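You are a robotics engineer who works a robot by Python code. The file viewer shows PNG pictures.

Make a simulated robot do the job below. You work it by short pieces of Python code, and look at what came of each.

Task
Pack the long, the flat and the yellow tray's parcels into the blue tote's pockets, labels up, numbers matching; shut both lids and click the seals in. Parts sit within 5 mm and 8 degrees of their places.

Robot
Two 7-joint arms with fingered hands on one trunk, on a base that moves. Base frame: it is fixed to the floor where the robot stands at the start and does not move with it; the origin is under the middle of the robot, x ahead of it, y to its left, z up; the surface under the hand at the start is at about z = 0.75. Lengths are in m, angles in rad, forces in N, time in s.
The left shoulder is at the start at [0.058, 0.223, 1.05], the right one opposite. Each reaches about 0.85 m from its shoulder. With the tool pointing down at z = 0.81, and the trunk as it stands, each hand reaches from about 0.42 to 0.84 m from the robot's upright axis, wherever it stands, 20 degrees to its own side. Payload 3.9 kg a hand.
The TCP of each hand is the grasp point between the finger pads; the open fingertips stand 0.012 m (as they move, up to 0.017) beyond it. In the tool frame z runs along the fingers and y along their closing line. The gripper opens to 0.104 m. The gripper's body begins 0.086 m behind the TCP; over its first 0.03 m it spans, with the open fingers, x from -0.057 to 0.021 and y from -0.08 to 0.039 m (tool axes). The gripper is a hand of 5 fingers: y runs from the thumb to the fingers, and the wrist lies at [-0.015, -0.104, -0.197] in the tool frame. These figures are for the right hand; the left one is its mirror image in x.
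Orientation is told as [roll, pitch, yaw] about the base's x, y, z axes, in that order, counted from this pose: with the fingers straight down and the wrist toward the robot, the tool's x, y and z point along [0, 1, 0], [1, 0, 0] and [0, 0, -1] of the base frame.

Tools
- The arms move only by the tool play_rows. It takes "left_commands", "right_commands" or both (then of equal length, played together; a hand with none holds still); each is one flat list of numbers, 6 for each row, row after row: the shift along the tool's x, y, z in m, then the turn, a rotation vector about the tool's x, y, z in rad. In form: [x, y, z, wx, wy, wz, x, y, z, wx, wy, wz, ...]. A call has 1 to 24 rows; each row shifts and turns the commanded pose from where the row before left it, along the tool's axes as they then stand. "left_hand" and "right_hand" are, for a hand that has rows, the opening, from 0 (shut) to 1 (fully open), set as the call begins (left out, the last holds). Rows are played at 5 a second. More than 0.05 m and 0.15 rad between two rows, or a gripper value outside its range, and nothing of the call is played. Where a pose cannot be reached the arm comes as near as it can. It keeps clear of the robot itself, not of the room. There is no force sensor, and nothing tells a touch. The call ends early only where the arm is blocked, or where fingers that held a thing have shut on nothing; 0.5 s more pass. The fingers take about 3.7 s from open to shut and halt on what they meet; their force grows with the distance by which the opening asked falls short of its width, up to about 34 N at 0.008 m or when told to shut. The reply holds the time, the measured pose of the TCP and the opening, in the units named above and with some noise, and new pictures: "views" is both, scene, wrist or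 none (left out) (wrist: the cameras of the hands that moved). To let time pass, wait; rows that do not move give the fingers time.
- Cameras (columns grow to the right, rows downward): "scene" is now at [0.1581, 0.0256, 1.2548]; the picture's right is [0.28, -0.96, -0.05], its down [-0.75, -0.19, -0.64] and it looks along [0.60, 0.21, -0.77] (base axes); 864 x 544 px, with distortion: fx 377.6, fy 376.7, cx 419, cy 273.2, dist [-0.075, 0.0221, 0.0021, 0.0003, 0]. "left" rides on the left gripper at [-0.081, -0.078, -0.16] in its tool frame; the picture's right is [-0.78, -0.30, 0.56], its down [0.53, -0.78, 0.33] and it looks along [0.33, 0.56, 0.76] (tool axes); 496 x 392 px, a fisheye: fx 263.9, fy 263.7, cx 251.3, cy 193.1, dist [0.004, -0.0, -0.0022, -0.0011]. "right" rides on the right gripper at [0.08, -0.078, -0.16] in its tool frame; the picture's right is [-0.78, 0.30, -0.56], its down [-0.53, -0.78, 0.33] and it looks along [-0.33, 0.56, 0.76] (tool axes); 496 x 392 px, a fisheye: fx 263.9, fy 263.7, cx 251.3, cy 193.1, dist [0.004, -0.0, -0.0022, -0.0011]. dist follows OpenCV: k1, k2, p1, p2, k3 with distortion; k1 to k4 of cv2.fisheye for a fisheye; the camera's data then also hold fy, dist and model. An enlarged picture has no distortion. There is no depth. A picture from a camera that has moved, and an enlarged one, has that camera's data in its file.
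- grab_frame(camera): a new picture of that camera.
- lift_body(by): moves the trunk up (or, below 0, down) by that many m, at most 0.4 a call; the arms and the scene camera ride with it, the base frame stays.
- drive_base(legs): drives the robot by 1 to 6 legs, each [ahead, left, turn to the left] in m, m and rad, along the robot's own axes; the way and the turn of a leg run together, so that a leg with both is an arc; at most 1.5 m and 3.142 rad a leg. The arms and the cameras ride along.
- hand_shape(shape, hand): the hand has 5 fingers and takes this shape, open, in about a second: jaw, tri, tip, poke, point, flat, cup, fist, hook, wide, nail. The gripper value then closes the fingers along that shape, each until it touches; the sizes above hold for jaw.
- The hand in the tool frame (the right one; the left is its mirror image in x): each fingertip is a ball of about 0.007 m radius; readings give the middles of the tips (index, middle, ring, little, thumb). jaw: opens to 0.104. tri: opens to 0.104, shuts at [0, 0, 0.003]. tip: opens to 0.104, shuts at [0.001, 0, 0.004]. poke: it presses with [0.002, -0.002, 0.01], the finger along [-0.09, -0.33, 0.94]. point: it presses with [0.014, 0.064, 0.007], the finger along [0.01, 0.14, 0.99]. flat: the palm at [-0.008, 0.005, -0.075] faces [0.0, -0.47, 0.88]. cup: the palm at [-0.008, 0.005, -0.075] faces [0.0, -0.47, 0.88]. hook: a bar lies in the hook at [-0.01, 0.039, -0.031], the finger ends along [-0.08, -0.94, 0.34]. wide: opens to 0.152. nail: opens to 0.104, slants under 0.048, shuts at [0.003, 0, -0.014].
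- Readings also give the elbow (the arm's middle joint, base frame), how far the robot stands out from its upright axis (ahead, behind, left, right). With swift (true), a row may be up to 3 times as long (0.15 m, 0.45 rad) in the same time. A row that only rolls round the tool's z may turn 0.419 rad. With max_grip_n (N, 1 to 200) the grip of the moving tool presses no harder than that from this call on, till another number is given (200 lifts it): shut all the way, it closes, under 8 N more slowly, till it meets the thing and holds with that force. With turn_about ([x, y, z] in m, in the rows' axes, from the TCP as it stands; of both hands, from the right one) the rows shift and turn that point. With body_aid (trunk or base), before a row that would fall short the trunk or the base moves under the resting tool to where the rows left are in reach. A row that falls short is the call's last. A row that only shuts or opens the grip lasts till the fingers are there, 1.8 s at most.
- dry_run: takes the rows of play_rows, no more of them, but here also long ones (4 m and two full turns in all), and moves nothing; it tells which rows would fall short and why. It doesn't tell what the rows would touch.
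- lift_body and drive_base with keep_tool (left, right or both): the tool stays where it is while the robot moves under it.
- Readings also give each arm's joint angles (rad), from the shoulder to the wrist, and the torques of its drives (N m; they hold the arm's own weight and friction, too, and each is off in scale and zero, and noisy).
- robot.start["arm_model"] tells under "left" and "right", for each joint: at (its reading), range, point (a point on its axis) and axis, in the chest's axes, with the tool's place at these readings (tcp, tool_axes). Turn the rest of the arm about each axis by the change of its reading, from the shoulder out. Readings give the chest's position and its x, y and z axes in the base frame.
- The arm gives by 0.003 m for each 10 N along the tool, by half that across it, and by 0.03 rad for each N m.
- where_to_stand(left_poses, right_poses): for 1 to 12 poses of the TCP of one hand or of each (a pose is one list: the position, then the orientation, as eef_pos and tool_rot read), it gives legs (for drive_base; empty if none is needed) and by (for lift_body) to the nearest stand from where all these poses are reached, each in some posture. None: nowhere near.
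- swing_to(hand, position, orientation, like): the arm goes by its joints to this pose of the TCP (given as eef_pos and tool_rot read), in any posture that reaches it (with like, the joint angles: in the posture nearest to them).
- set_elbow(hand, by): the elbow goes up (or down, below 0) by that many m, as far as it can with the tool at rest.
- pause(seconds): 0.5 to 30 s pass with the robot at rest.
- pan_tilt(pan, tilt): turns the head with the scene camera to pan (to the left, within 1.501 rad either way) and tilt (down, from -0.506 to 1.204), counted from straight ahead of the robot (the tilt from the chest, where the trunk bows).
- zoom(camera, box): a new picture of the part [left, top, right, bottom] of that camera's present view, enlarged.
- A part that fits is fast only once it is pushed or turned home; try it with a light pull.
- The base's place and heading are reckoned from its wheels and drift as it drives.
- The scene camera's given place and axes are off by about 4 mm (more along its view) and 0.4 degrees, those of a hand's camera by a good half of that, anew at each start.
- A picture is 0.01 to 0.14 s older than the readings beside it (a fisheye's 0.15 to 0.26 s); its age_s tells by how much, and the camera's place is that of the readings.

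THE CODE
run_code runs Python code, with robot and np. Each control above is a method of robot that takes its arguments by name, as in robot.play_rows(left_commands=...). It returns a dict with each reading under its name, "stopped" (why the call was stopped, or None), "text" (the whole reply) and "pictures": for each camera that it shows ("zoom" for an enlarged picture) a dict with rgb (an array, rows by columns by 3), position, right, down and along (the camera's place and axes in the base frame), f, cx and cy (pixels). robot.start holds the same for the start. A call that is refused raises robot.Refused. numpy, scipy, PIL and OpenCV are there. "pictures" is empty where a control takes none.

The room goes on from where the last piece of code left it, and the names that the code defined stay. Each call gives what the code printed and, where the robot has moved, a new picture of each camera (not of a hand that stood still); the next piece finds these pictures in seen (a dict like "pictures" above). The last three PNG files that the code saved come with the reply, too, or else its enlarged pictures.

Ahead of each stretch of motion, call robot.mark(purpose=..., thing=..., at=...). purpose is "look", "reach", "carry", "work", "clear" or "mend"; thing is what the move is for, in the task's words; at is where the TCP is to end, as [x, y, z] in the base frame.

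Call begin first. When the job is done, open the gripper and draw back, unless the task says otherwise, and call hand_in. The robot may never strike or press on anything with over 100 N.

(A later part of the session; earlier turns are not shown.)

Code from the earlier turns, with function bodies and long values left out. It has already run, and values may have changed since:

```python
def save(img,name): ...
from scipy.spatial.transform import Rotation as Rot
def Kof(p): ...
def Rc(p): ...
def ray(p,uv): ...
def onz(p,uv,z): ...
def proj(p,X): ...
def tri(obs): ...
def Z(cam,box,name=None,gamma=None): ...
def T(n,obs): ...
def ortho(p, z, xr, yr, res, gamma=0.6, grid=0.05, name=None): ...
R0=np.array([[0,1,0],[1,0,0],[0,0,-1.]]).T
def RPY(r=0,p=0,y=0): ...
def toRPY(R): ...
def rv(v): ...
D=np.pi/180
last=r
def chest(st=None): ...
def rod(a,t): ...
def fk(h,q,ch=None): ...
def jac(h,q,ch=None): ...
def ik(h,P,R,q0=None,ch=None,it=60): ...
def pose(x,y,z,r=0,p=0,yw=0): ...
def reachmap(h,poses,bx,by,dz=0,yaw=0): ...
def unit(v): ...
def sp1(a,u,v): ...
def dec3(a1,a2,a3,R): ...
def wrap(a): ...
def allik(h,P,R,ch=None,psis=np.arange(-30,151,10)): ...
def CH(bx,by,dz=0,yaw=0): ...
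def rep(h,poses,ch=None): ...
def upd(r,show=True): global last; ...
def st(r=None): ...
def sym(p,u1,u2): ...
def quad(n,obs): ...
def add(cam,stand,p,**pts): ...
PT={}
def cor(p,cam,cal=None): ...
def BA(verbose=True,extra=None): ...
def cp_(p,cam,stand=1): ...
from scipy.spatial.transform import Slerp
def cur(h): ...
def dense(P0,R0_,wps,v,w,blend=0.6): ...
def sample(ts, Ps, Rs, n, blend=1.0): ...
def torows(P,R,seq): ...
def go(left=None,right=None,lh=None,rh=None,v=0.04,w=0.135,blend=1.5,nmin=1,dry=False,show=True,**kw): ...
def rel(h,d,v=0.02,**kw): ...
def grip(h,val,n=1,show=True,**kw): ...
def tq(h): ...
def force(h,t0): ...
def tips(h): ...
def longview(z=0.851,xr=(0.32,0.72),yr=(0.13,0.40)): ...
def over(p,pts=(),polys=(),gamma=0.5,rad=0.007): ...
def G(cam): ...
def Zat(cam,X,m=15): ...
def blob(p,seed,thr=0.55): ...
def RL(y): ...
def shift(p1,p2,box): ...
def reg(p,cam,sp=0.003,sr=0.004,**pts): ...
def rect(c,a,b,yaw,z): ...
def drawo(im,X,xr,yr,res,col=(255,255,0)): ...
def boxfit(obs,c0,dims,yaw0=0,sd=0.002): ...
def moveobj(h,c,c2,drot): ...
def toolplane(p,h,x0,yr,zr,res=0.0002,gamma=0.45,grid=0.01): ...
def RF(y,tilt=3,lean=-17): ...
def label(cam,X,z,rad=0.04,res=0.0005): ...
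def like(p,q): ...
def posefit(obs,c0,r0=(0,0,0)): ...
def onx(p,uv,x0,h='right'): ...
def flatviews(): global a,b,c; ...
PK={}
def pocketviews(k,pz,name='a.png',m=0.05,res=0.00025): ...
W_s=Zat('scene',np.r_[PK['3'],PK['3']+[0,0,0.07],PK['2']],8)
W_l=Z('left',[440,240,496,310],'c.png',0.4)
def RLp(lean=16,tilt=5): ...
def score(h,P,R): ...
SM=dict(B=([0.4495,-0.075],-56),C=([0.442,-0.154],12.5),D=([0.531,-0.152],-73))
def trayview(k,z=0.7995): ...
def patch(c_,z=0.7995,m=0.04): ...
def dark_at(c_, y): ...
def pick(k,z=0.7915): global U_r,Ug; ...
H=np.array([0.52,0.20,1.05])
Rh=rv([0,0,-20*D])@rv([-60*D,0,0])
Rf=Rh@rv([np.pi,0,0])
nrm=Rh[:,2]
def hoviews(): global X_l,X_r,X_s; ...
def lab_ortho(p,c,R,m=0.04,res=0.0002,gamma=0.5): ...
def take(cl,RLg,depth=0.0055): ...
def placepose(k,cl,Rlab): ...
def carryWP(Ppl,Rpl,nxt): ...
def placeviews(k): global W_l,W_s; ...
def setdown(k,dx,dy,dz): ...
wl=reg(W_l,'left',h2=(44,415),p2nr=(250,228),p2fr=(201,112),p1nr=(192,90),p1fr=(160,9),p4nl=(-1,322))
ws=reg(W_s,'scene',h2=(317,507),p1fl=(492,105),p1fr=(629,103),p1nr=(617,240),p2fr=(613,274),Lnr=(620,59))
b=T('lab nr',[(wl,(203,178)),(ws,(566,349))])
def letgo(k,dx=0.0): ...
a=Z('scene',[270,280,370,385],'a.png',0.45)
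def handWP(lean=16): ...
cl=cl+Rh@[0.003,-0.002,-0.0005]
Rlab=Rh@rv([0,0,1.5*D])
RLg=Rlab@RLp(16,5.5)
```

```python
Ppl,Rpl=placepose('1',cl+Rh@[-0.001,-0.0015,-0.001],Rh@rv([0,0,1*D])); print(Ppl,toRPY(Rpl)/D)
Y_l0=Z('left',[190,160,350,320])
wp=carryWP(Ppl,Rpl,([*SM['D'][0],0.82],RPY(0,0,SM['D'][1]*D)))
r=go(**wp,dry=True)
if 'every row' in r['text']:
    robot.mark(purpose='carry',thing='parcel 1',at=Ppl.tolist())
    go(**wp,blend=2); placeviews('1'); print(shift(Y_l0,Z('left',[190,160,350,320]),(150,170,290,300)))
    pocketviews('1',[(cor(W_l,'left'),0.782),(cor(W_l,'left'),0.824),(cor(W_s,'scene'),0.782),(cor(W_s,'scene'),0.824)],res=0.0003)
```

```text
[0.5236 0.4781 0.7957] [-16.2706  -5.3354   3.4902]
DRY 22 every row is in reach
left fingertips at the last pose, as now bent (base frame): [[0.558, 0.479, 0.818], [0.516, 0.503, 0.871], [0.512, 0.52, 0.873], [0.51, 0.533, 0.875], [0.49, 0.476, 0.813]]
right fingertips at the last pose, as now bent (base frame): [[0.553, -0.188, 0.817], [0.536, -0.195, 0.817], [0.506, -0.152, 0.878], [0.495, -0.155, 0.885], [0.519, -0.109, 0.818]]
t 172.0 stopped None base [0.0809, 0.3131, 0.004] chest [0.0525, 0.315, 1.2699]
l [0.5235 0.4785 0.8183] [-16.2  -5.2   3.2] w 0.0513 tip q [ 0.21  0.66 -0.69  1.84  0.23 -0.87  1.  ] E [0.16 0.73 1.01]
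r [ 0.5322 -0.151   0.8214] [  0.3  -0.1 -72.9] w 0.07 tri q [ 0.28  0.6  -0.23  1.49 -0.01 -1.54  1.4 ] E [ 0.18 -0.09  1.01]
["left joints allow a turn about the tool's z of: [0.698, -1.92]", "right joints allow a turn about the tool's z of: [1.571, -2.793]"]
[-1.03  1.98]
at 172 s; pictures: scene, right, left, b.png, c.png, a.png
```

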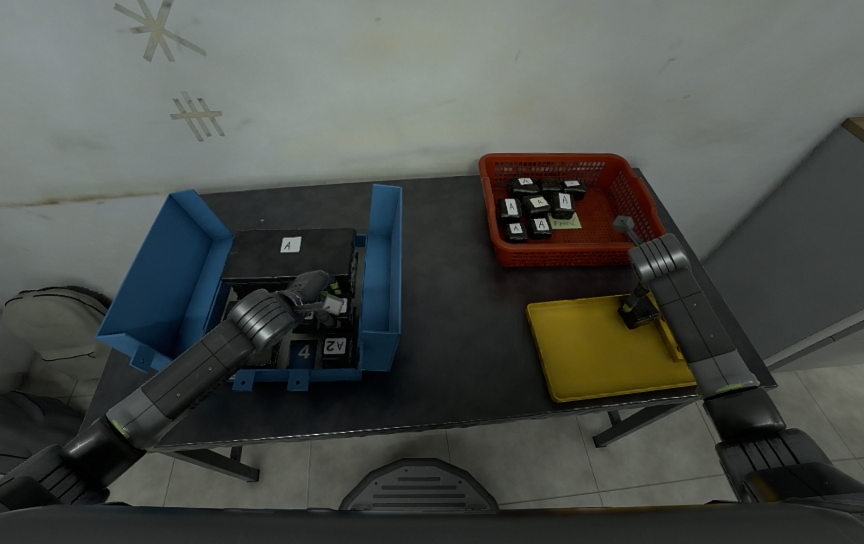

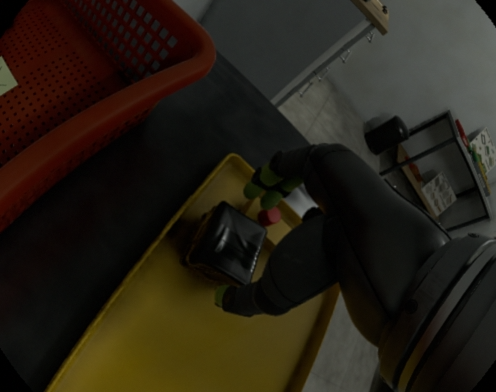

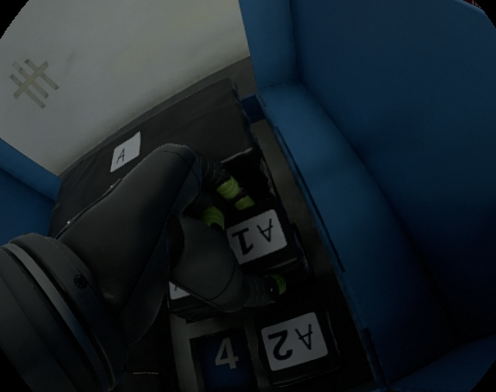

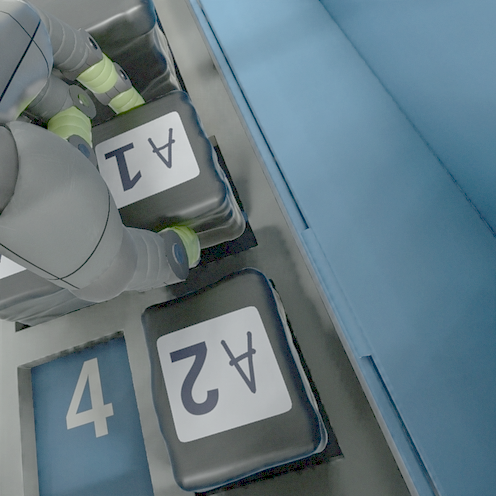

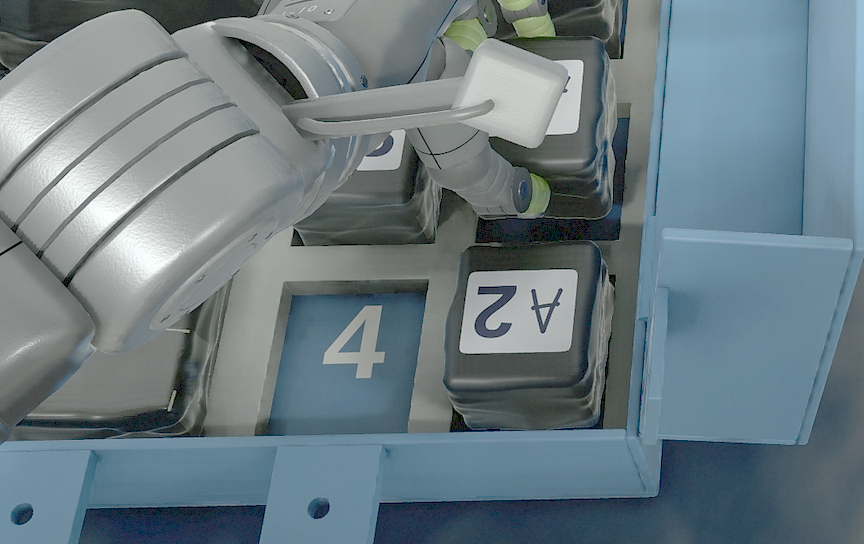

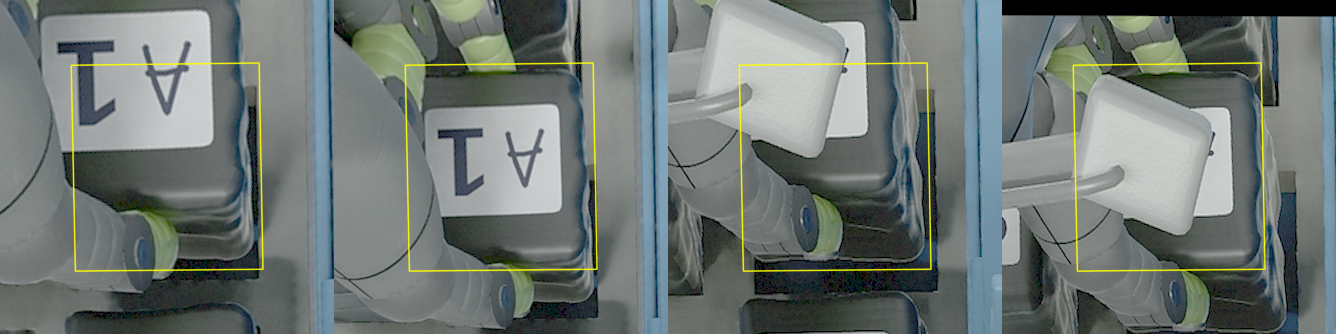

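```python
wl=reg(W_l,'left',p2nr=(344,456),p1nr=(258,244),p1fr=(216,134),p4fl=(17,366),p4fr=(124,330),p3nl=(16,331))
ws=reg(W_s,'scene',h2=(318,508),h1=(22,514),p1fr=(631,103),p1nr=(619,240),p4fl=(283,282),p4fr=(428,280),Lnr=(622,58))
a=T('lab fr',[(wl,(177,110)),(ws,(584,59))]);b=T('lab nr',[(wl,(200,174)),(ws,(578,133))]);c=T('bot nr',[(wl,(246,232)),(ws,(610,216))])
off=(a+b)/2+[0,0.0202,0]-PK['1'].mean(0); print(off,c-PT['p1nr'])
if np.abs(off[:2]).max()<0.005:
    setdown('1',-off[0]-0.0005,-off[1]*0.7,(a[2]+b[2])/2-0.8015+0.0003)
```

```text
reg left pre [3.3 1.6] rms 0.8
reg scene pre [1.2 0.9] rms 0.68
lab fr [0.5425 0.4594 0.82  ] [0.0002 0.0002]
lab nr [0.5108 0.4587 0.8186] [0.0003 0.0003]
bot nr [0.4957 0.4513 0.78  ] [0.0006 0.0006]
[0.0039 0.0018 0.0528] [0.0035 0.0025 0.0135]
t 173.3 stopped None base [0.081, 0.3131, 0.004] chest [0.0527, 0.315, 1.2699]
l [0.5207 0.4767 0.8013] [-16.2  -5.3   3.2] w 0.0514 tip q [ 0.18  0.64 -0.7   1.8   0.19 -0.83  1.  ] E [0.16 0.73 1.01]
r [ 0.5317 -0.1501  0.8209] [  0.3   0.  -72.9] w 0.07 tri q [ 0.28  0.59 -0.23  1.49 -0.01 -1.54  1.41] E [ 0.18 -0.09  1.01]
["left joints allow a turn about the tool's z of: [0.698, -1.92]"]
[-0.5 -1.7 -1.8] short [ 0.0016 -0.0006  0.0011]
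at 173 s; pictures: scene, left, b.png, c.png
```

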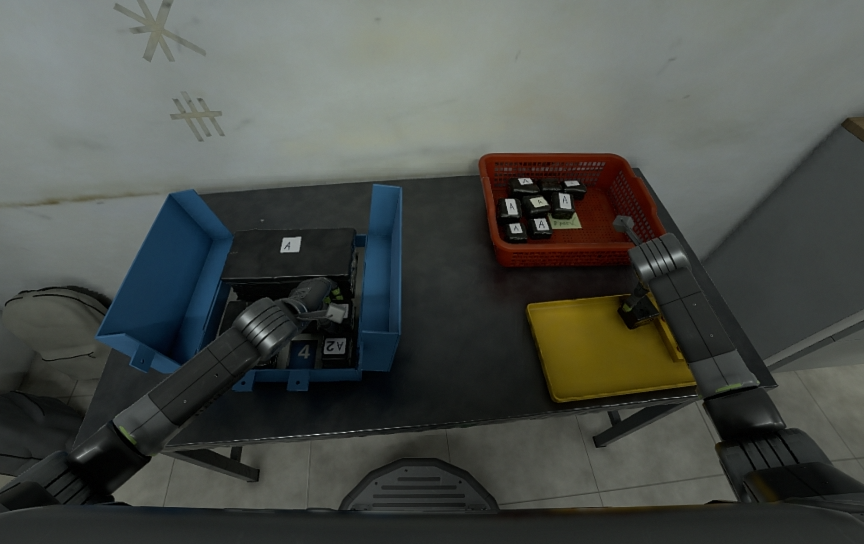

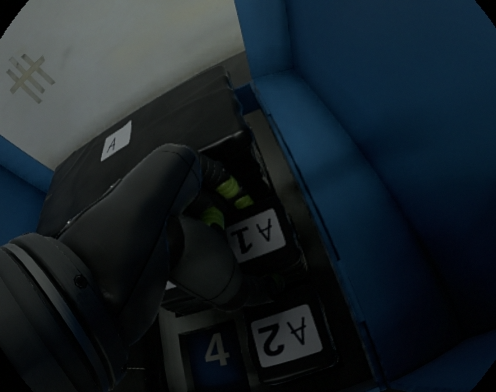

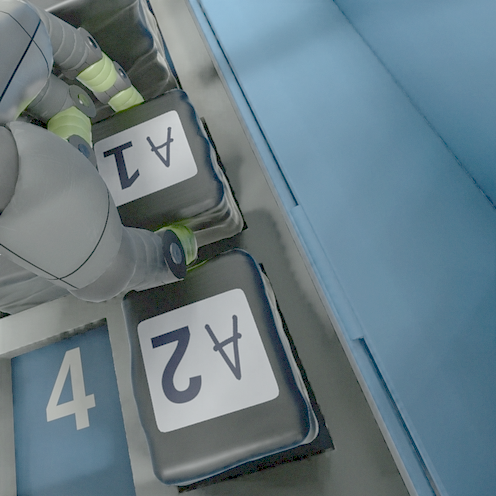

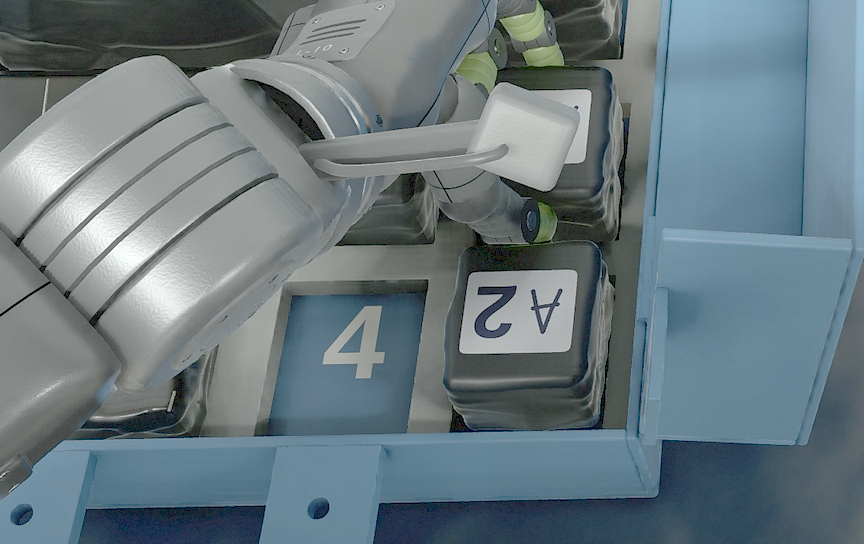

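```python
wl=reg(W_l,'left',p2nr=(335,448),p1nr=(248,227),p1fr=(203,116),p4fr=(107,317),p2nl=(178,493))
ws=reg(W_s,'scene',h2=(318,508),h1=(22,514),p1fr=(631,103),p1nr=(619,240),p4fl=(283,282),p4fr=(428,280),Lnr=(622,58))
a=T('lab fr',[(wl,(175,109)),(ws,(592,89))]);b=T('lab nr',[(wl,(199,173)),(ws,(585,162))]); print((a+b)/2+[0,0.02,0]-PK['1'].mean(0))
if (a[2]+b[2])/2<0.807: letgo('1',-0.008)
a=Z('scene',[270,280,370,385],'a.png',0.45)
trayview('D');
```

```text
reg left pre [1.6 0.8] rms 0.74
reg scene pre [1.  1.1] rms 0.68
lab fr [0.5381 0.4583 0.8055] [0.0002 0.0002]
lab nr [0.5054 0.4573 0.8065] [0. 0.]
[-0.001   0.0003  0.0395]
0.06
at 176 s; pictures: scene, left, a.png, b.png, c.png
```

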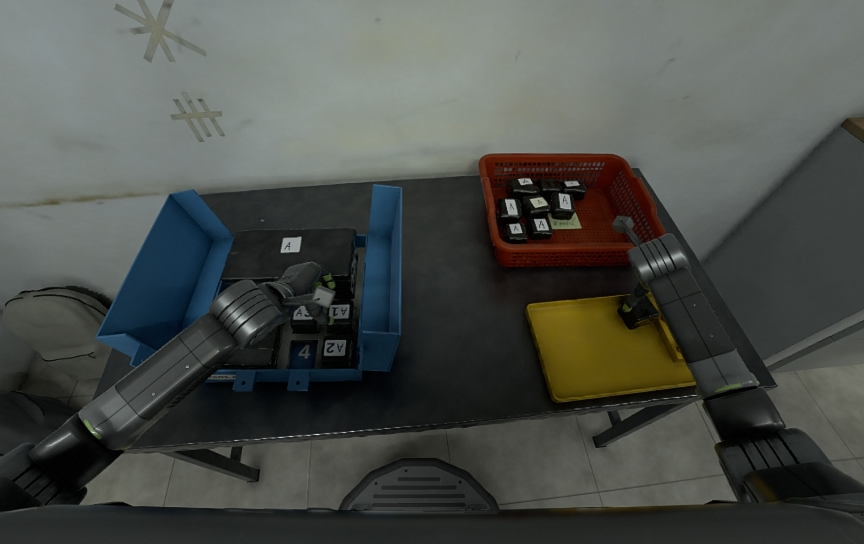

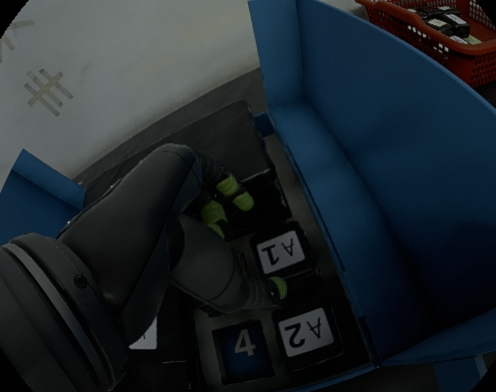

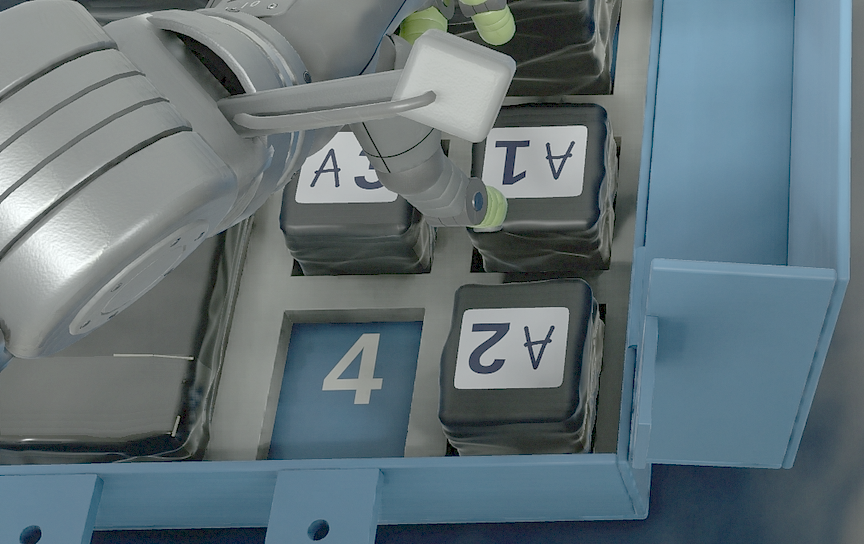

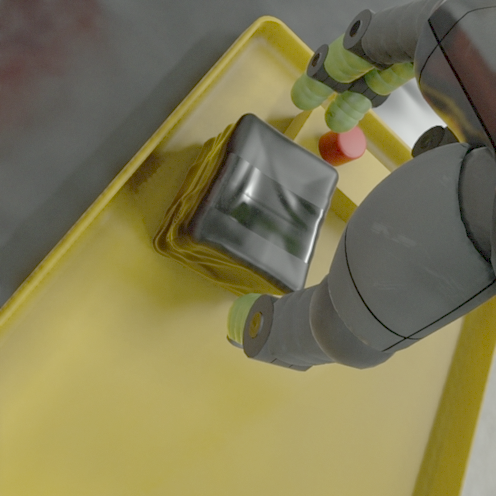

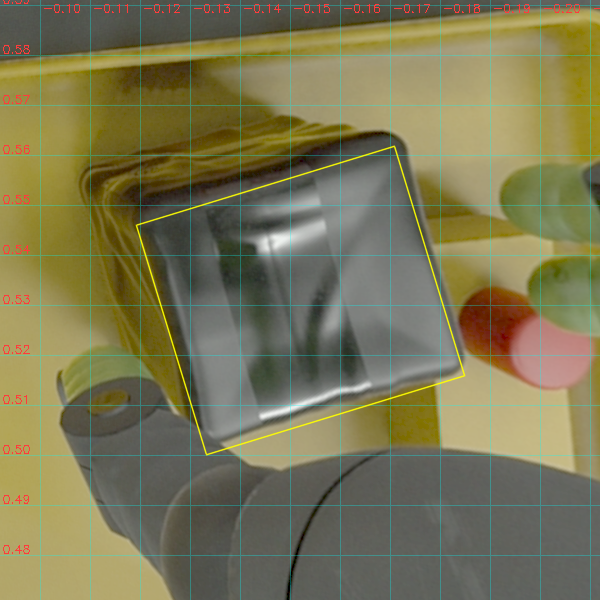

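```python
SM['D']=([0.533,-0.1512],-73)
robot.mark(purpose='reach',thing="yellow tray's parcel",at=[*SM['D'][0],0.7915])
if pick('D'):
    r=go(**handWP(8),dry=True)
    if 'every row' in r['text']:
        robot.mark(purpose='carry',thing="yellow tray's parcel",at=(H-nrm*0.0135).tolist())
        go(**handWP(8),lh=0.72,blend=2); hoviews()
        cl=H+Rh@[0.0,0.005,0.024]; save(np.hstack([lab_ortho(q,cl,Rh) for q in(cor(X_l,'left'),cor(X_s,'scene'))]),'c.png')
```

```text
1.0 [0.5332, -0.1522, 0.7907]
t 178.9 stopped None base [0.0809, 0.3131, 0.004] chest [0.0516, 0.3161, 1.2696]
l [0.5128 0.4812 0.8602] [-16.2  -5.2   3.2] w 0.06 tip q [ 0.22  0.72 -0.67  1.99  0.27 -0.98  1.02] E [0.16 0.75 1.02]
r [ 0.5334 -0.1521  0.7909] [  0.3   0.  -72.9] w 0.052 tri q [ 0.28  0.56 -0.25  1.4  -0.04 -1.45  1.43] E [ 0.18 -0.08  1.01]
["right joints allow a turn about the tool's z of: [1.396, -2.618]"]
[[ 0.008   0.0338  0.0044]
 [-0.008   0.0323  0.0044]
 [-0.0253 -0.007  -0.0627]
 [-0.0365 -0.0077 -0.0677]
 [ 0.0001 -0.0357  0.0032]]
DRY 21 every row is in reach
left fingertips at the last pose, as now bent (base frame): [[0.57, 0.239, 1.075], [0.546, 0.299, 1.084], [0.547, 0.313, 1.072], [0.548, 0.322, 1.064], [0.499, 0.261, 1.073]]
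right fingertips at the last pose, as now bent (base frame): [[0.549, 0.178, 1.052], [0.552, 0.186, 1.037], [0.498, 0.154, 0.99], [0.498, 0.155, 0.978], [0.487, 0.205, 1.044]]
t 184.5 stopped None base [0.0809, 0.3131, 0.004] chest [0.0519, 0.3162, 1.27]
l [0.5365 0.2538 1.0758] [-68.2  -1.4 -17. ] w 0.0739 tip q [ 0.55  0.32 -0.57  1.78  1.22 -0.9   0.74] E [0.27 0.63 1.01]
r [0.5187 0.19   1.042 ] [119.7   0.1 -20.1] w 0.051 tri q [-0.15 -0.01  0.07  1.75  2.22 -0.67 -0.18] E [0.06 0.09 0.94]
["left joints allow a turn about the tool's z of: [2.443, -2.967]", "right joints allow a turn about the tool's z of: [3.491, -0.175]"]
at 184 s; pictures: scene, right, left, a.png, b.png, c.png
```

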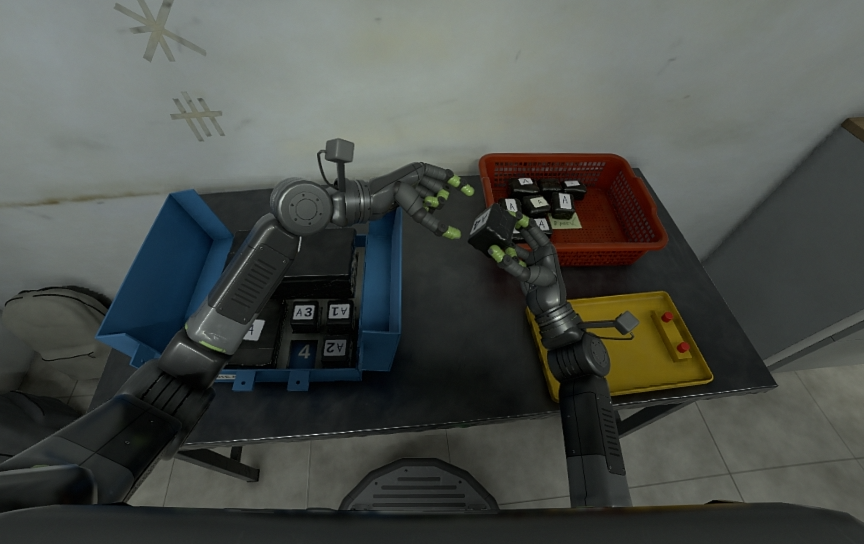

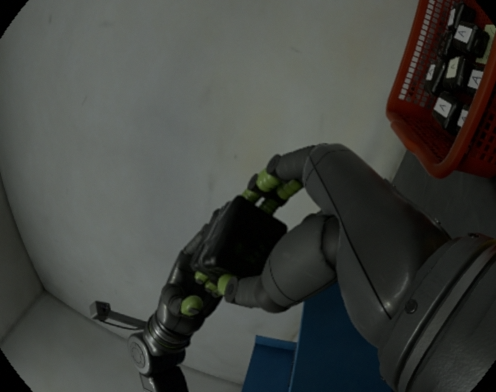

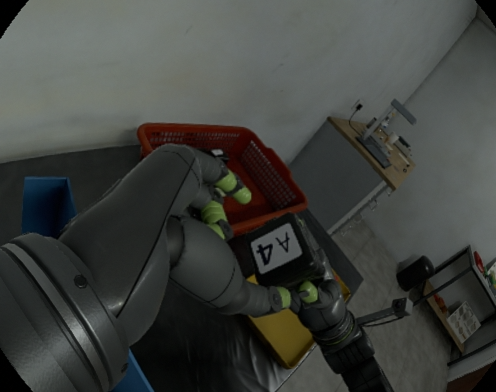

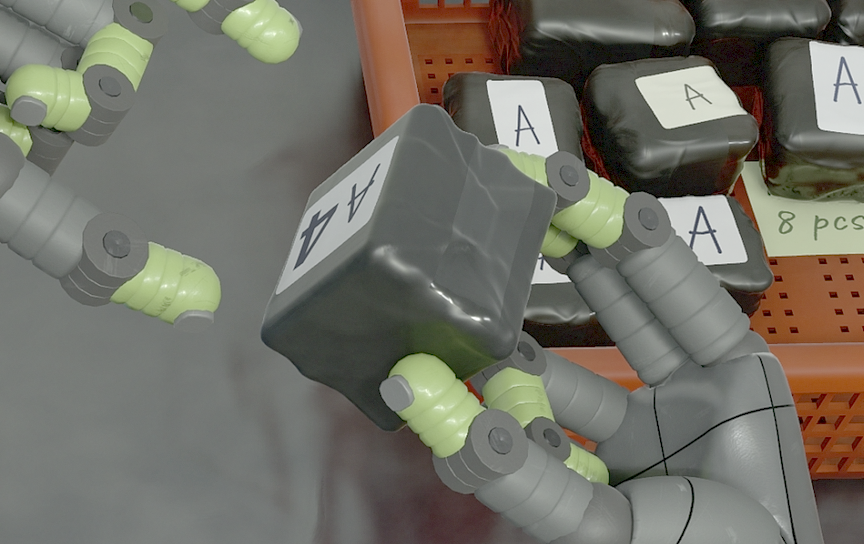

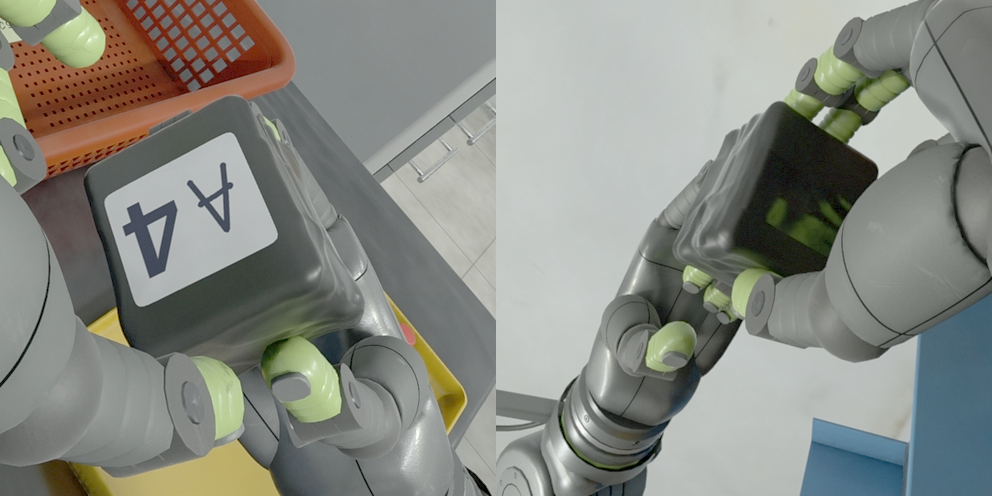

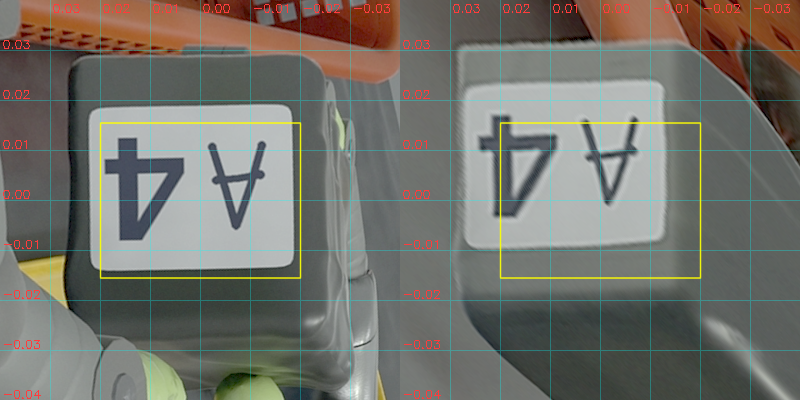

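```python
cl=cl+Rh@[0.002,0.0015,0.0015]; Rlab=Rh@rv([0,0,1.0*D]); RLg=Rlab@RLp(8,4)
robot.mark(purpose='reach',thing='parcel 4',at=(cl-nrm*0.005).tolist())
take(cl+Rh@[0.001,0,0],RLg,0.0055)
```

```text
t 187.4 stopped None base [0.0809, 0.3131, 0.004] chest [0.0518, 0.316, 1.27]
l [0.5295 0.2197 1.053 ] [-67.9  -0.7 -16.2] w 0.0522 tip q [ 0.52  0.25 -0.62  1.76  1.11 -0.85  0.79] E [0.26 0.61 1.  ]
r [0.5186 0.1899 1.0422] [119.7   0.1 -20.1] w 0.0516 tri q [-0.15 -0.01  0.07  1.75  2.22 -0.67 -0.18] E [0.06 0.09 0.94]
["left joints allow a turn about the tool's z of: [2.443, -2.793]"]
[[ 0.0003  0.0322  0.0037]
 [ 0.0085 -0.0027 -0.0539]
 [ 0.0244 -0.0076 -0.062 ]
 [ 0.0362 -0.0085 -0.0667]
 [ 0.0005 -0.0361  0.0032]]
0.0509 0.0697
at 189 s; pictures: scene, right, left, a.png, b.png, c.png
```

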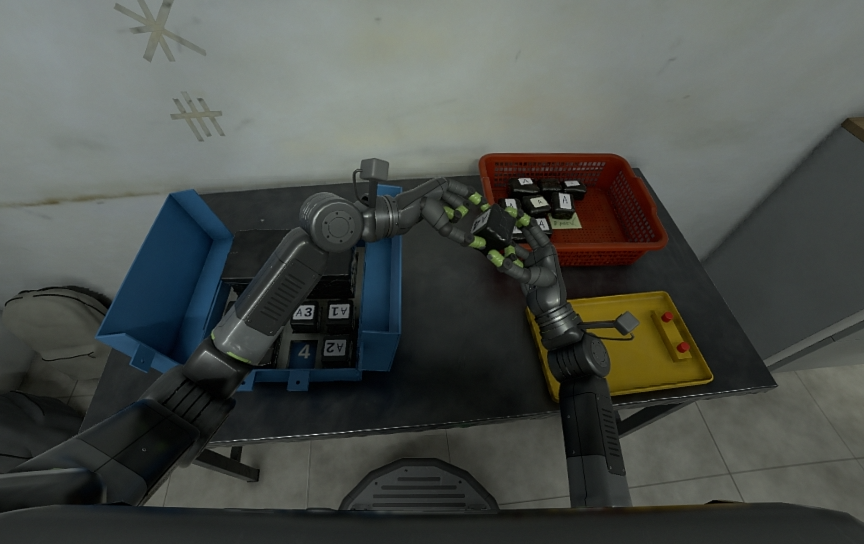

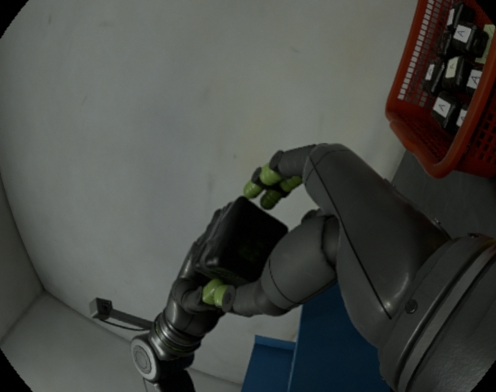

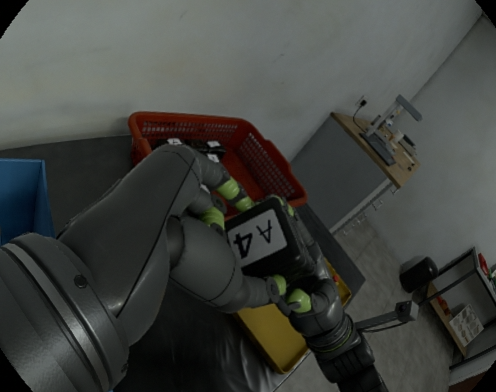

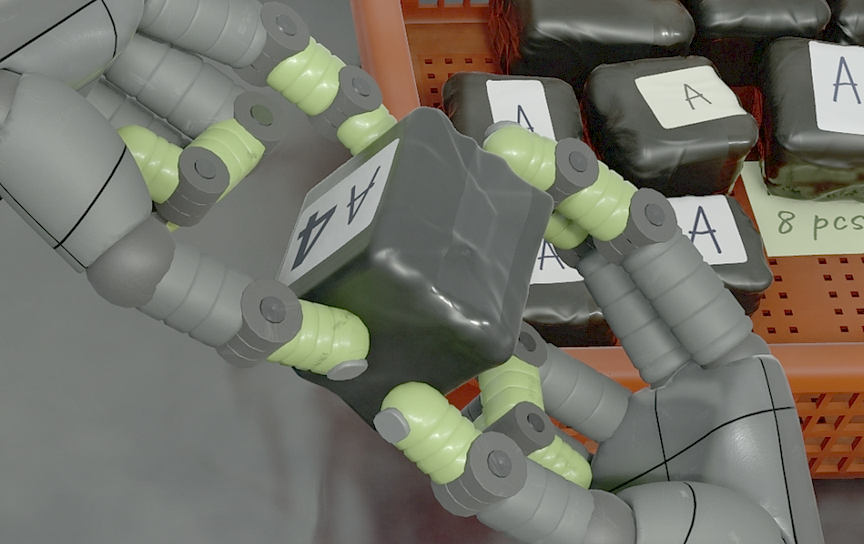

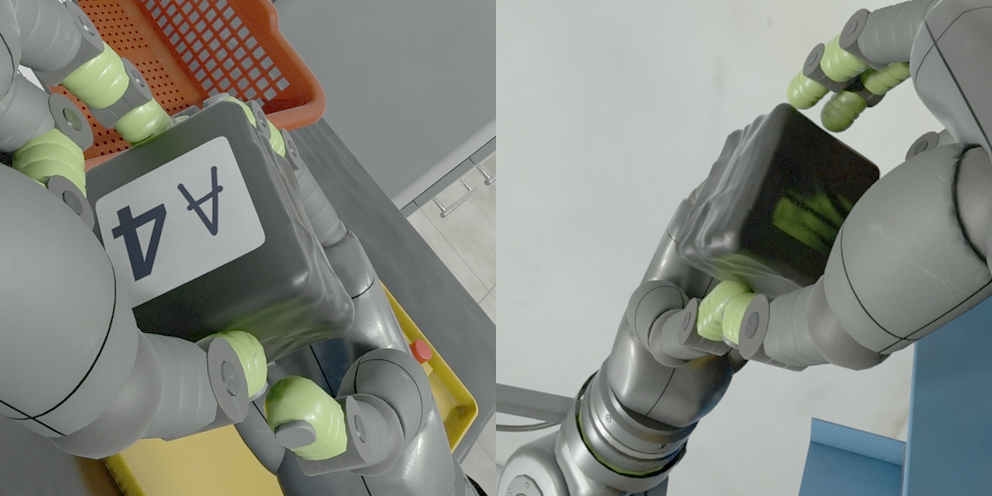

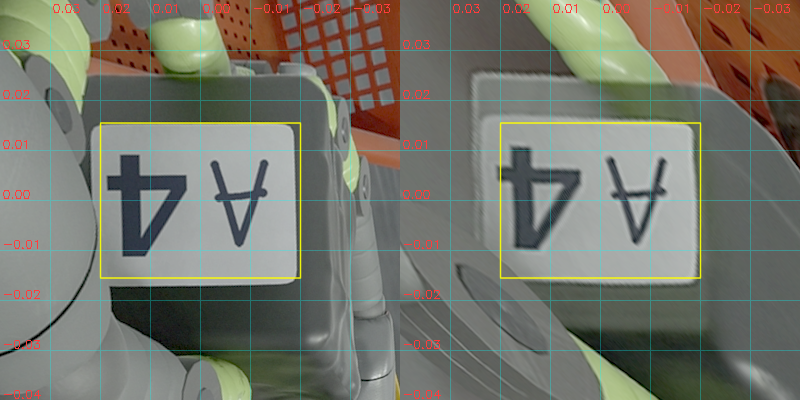

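```python
Ppl,Rpl=placepose('4',cl+Rh@[-0.001,0.0012,0],Rh@rv([0,0,0.5*D])); print(Ppl,toRPY(Rpl)/D)
Y_l0=Z('left',[190,160,350,320])
wp=carryWP(Ppl,Rpl,([0.44,-0.21,0.84],RF(40,0,-35)))
r=go(**wp,dry=True)
if 'every row' in r['text']:
    robot.mark(purpose='carry',thing='parcel 4',at=Ppl.tolist())
    go(**wp,blend=2); placeviews('4'); print(shift(Y_l0,Z('left',[190,160,350,320]),(150,170,290,300)))
    pocketviews('4',[(cor(W_l,'left'),0.782),(cor(W_l,'left'),0.824),(cor(W_s,'scene'),0.782),(cor(W_s,'scene'),0.824)],res=0.0003)
```

```text
[0.4458 0.5487 0.7964] [-7.9173 -3.7705  1.8846]
DRY 26 every row is in reach
left fingertips at the last pose, as now bent (base frame): [[0.477, 0.549, 0.818], [0.439, 0.564, 0.877], [0.435, 0.58, 0.88], [0.433, 0.593, 0.884], [0.409, 0.546, 0.814]]
right fingertips at the last pose, as now bent (base frame): [[0.469, -0.178, 0.832], [0.478, -0.189, 0.842], [0.426, -0.204, 0.902], [0.43, -0.209, 0.914], [0.407, -0.239, 0.838]]
t 196.1 stopped None base [0.0809, 0.3131, 0.004] chest [0.051, 0.3162, 1.27]
l [0.4442 0.547  0.8207] [-7.8 -3.6  2. ] w 0.0508 tip q [ 0.    0.9  -0.65  2.07  0.15 -0.92  1.08] E [0.11 0.79 1.06]
r [ 0.4406 -0.2088  0.8393] [-34.8   0.   40. ] w 0.0698 tri q [-0.52  0.87  0.3   1.72  1.1  -0.53 -1.1 ] E [ 0.   -0.16  1.08]
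["left joints allow a turn about the tool's z of: [0.698, -1.745]", "right joints allow a turn about the tool's z of: [1.222, -3.84]"]
[-1.04  1.22]
at 196 s; pictures: scene, right, left, b.png, c.png, a.png
```

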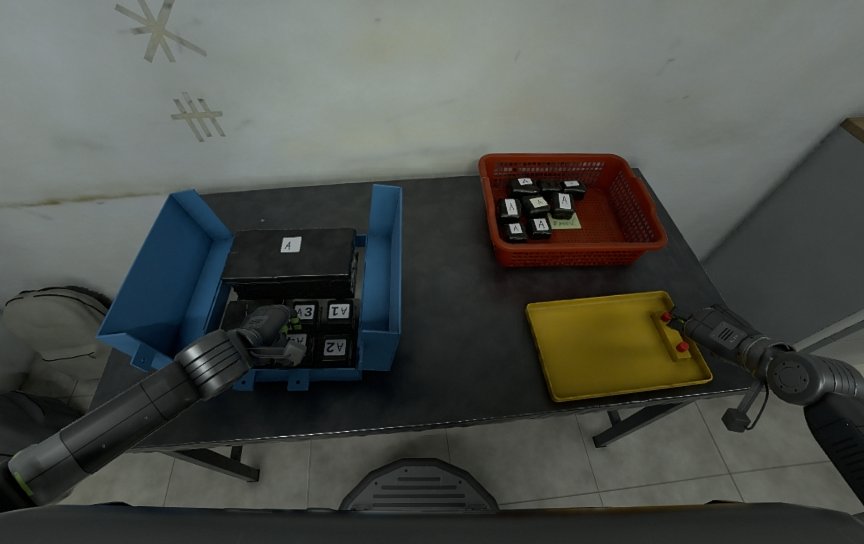

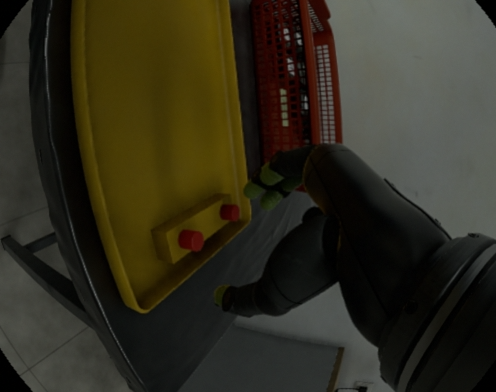

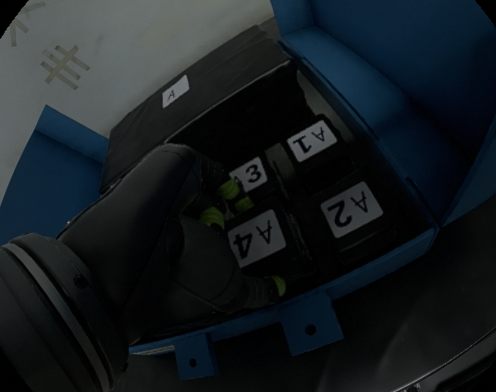

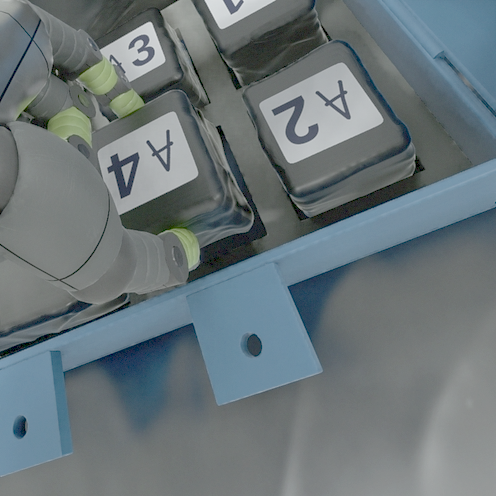

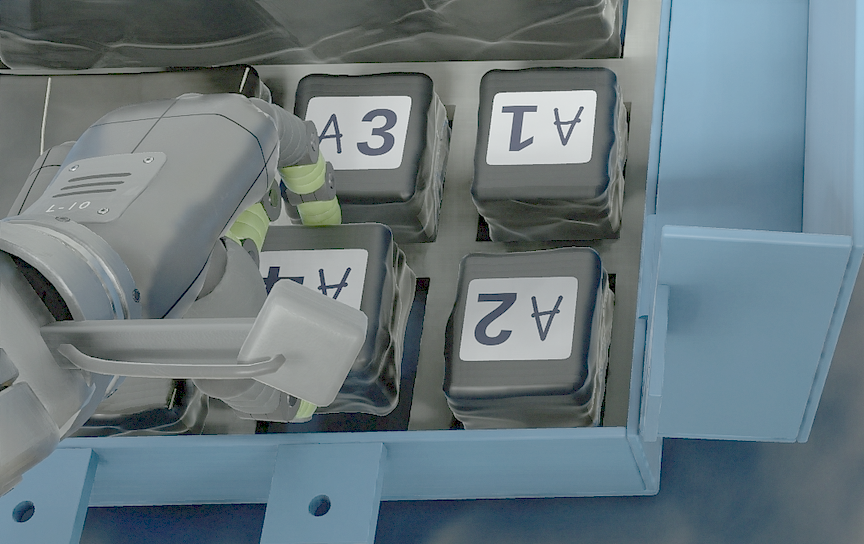

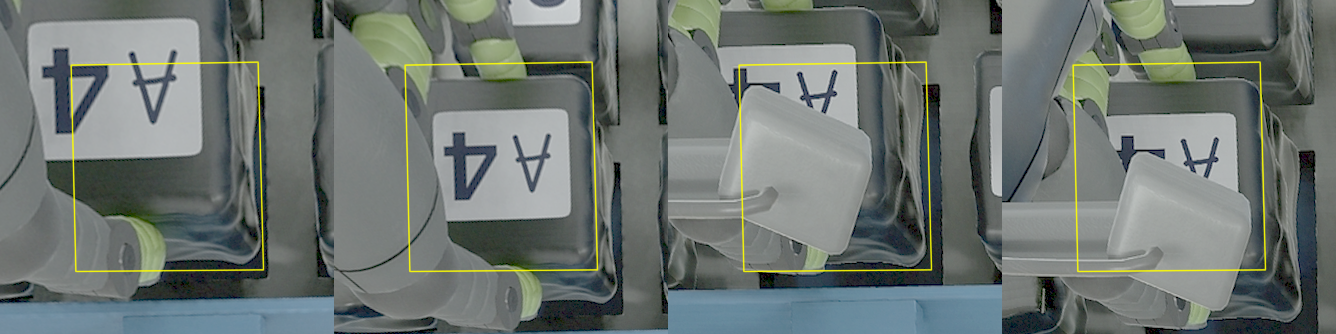

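```python
wl=reg(W_l,'left',h2=(251,344),h1=(20,426),p4nr=(268,235),p4fr=(219,124),p2nr=(426,168),p2nl=(300,221),p3nr=(211,103),p1nl=(237,89))
ws=reg(W_s,'scene',h2=(319.5,505),h1=(24,511),p1fr=(632,101),p1nr=(620,238),p4fr=(430,277),p3nr=(435,242),Lnr=(623,57))
a=T('lab fr',[(wl,(174,109)),(ws,(369,249))]);c=T('bot nr',[(wl,(254,229)),(ws,(393,414))])
b=onz(wl,(200,175),a[2])
off=(a+b)/2+[0,0.0202,0]-PK['4'].mean(0); print(off,c-PT['p4nr'])
for n,u1,u2 in[('2fr',(342,60),(578,276)),('2nr',(385,121),(571,359)),('2fl',(258,103),(469,279)),('2nl',(288,166),(459,362)),('1nl',(221,30),(485,165)),('3fr',(151,20),(413,95)),('3nr',(168,60),(402,168))]: T(n,[(wl,u1),(ws,u2)])
if np.abs(off[:2]).max()<0.005:
    setdown('4',-off[0]-0.0012,-off[1]*0.7,a[2]-0.8015+0.0005)
```

```text
reg left pre [1.4 2.4] rms 0.68
reg scene pre [0.5 1.9] rms 0.65
lab fr [0.4578 0.5263 0.8289] [0.0003 0.0003]
bot nr [0.4147 0.522  0.7814] [0.0004 0.0004]
[-0.0025 -0.0021  0.0624] [0.0008 0.0028 0.0149]
2fr [0.4603 0.4564 0.8005] [0.0001 0.0001]
2nr [0.4286 0.4557 0.799 ] [0.0002 0.0002]
2fl [0.4585 0.496  0.8019] [0.0001 0.0001]
2nl [0.4286 0.4966 0.7964] [0. 0.]
1nl [0.5061 0.4967 0.8012] [0.0001 0.0001]
3fr [0.5382 0.5297 0.7996] [0. 0.]
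3nr [0.5048 0.5281 0.8015] [0.0001 0.0001]
t 197.9 stopped None base [0.081, 0.3131, 0.004] chest [0.0514, 0.3157, 1.2701]
l [0.448  0.5486 0.7981] [-8.  -3.   1.9] w 0.0489 tip q [ 0.01  0.87 -0.67  1.99  0.14 -0.87  1.06] E [0.11 0.78 1.05]
r [ 0.4395 -0.2102  0.8404] [-34.8   0.   40. ] w 0.0698 tri q [-0.52  0.87  0.3   1.72  1.1  -0.53 -1.1 ] E [ 0.   -0.16  1.08]
["left joints allow a turn about the tool's z of: [0.698, -1.92]"]
[-4.2 -2.1 -9.3] short [0.0025 0.0002 0.0053]
at 198 s; pictures: scene, left, b.png, c.png
```

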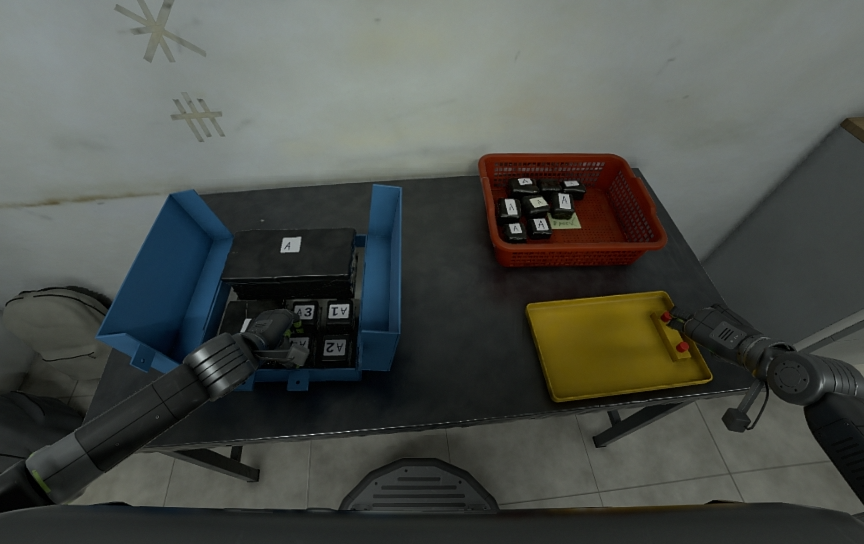

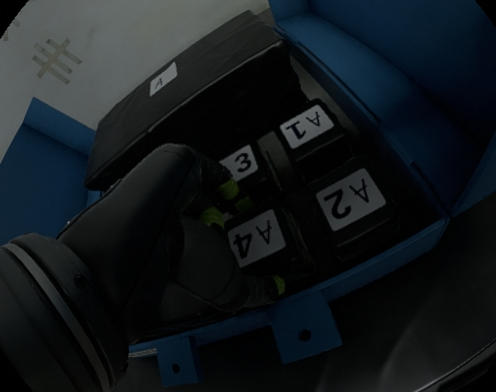

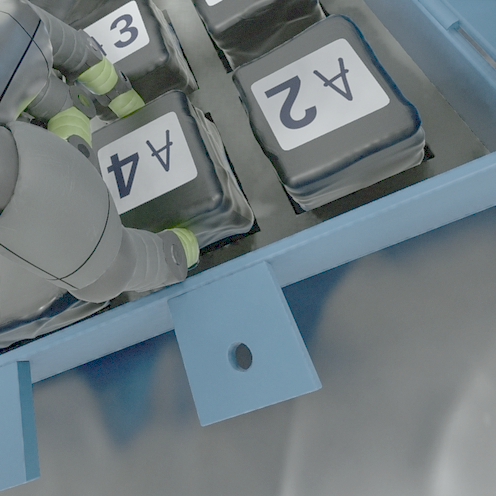

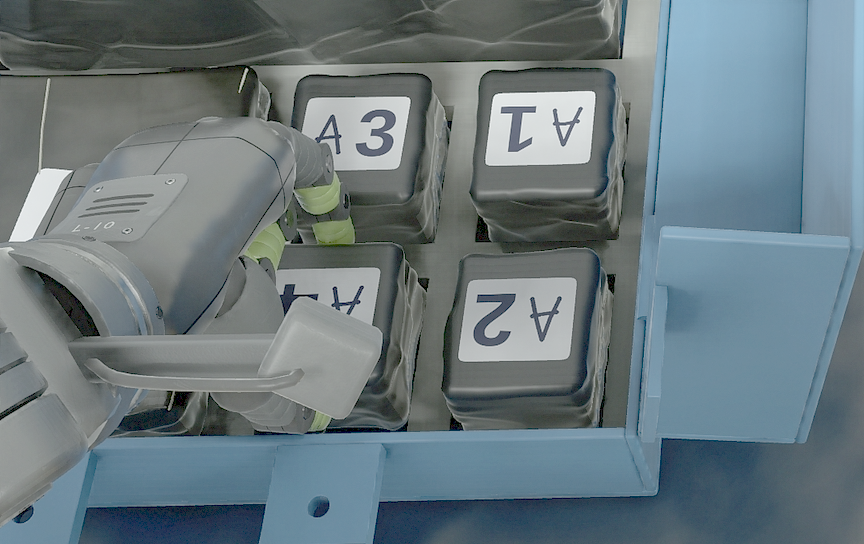

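```python
robot.mark(purpose='clear',thing='parcel 4',at=[0.46,0.60,1.0])
P,R=cur('left'); go(left=[(P+[-0.001,0,0.0045],R,0.005)],lh=0.56,blend=0,nmin=2,show=False); print(last['left_gripper_width'],last['left_eef_pos'])
P,R=cur('left')
if last['left_gripper_width']>0.056:
    go(left=[(P+[0,0,0.02],R,0.01),(P+[0.003,0.005,0.07],R,0.03),([0.47,0.64,1.0],RPY(0,0,-20*D))],lh=0.55)
F_s=Z('scene',[200,215,400,400],'a.png',0.45); F_l=Zat('left',[[0.40,0.44,0.8],[0.58,0.44,0.8],[0.58,0.62,0.8],[0.40,0.62,0.8]],5); save(over(F_l,gamma=0.45),'b.png')
```

```text
0.0533 [0.4479, 0.5491, 0.7983]
at 199 s; pictures: scene, left, a.png, b.png
```

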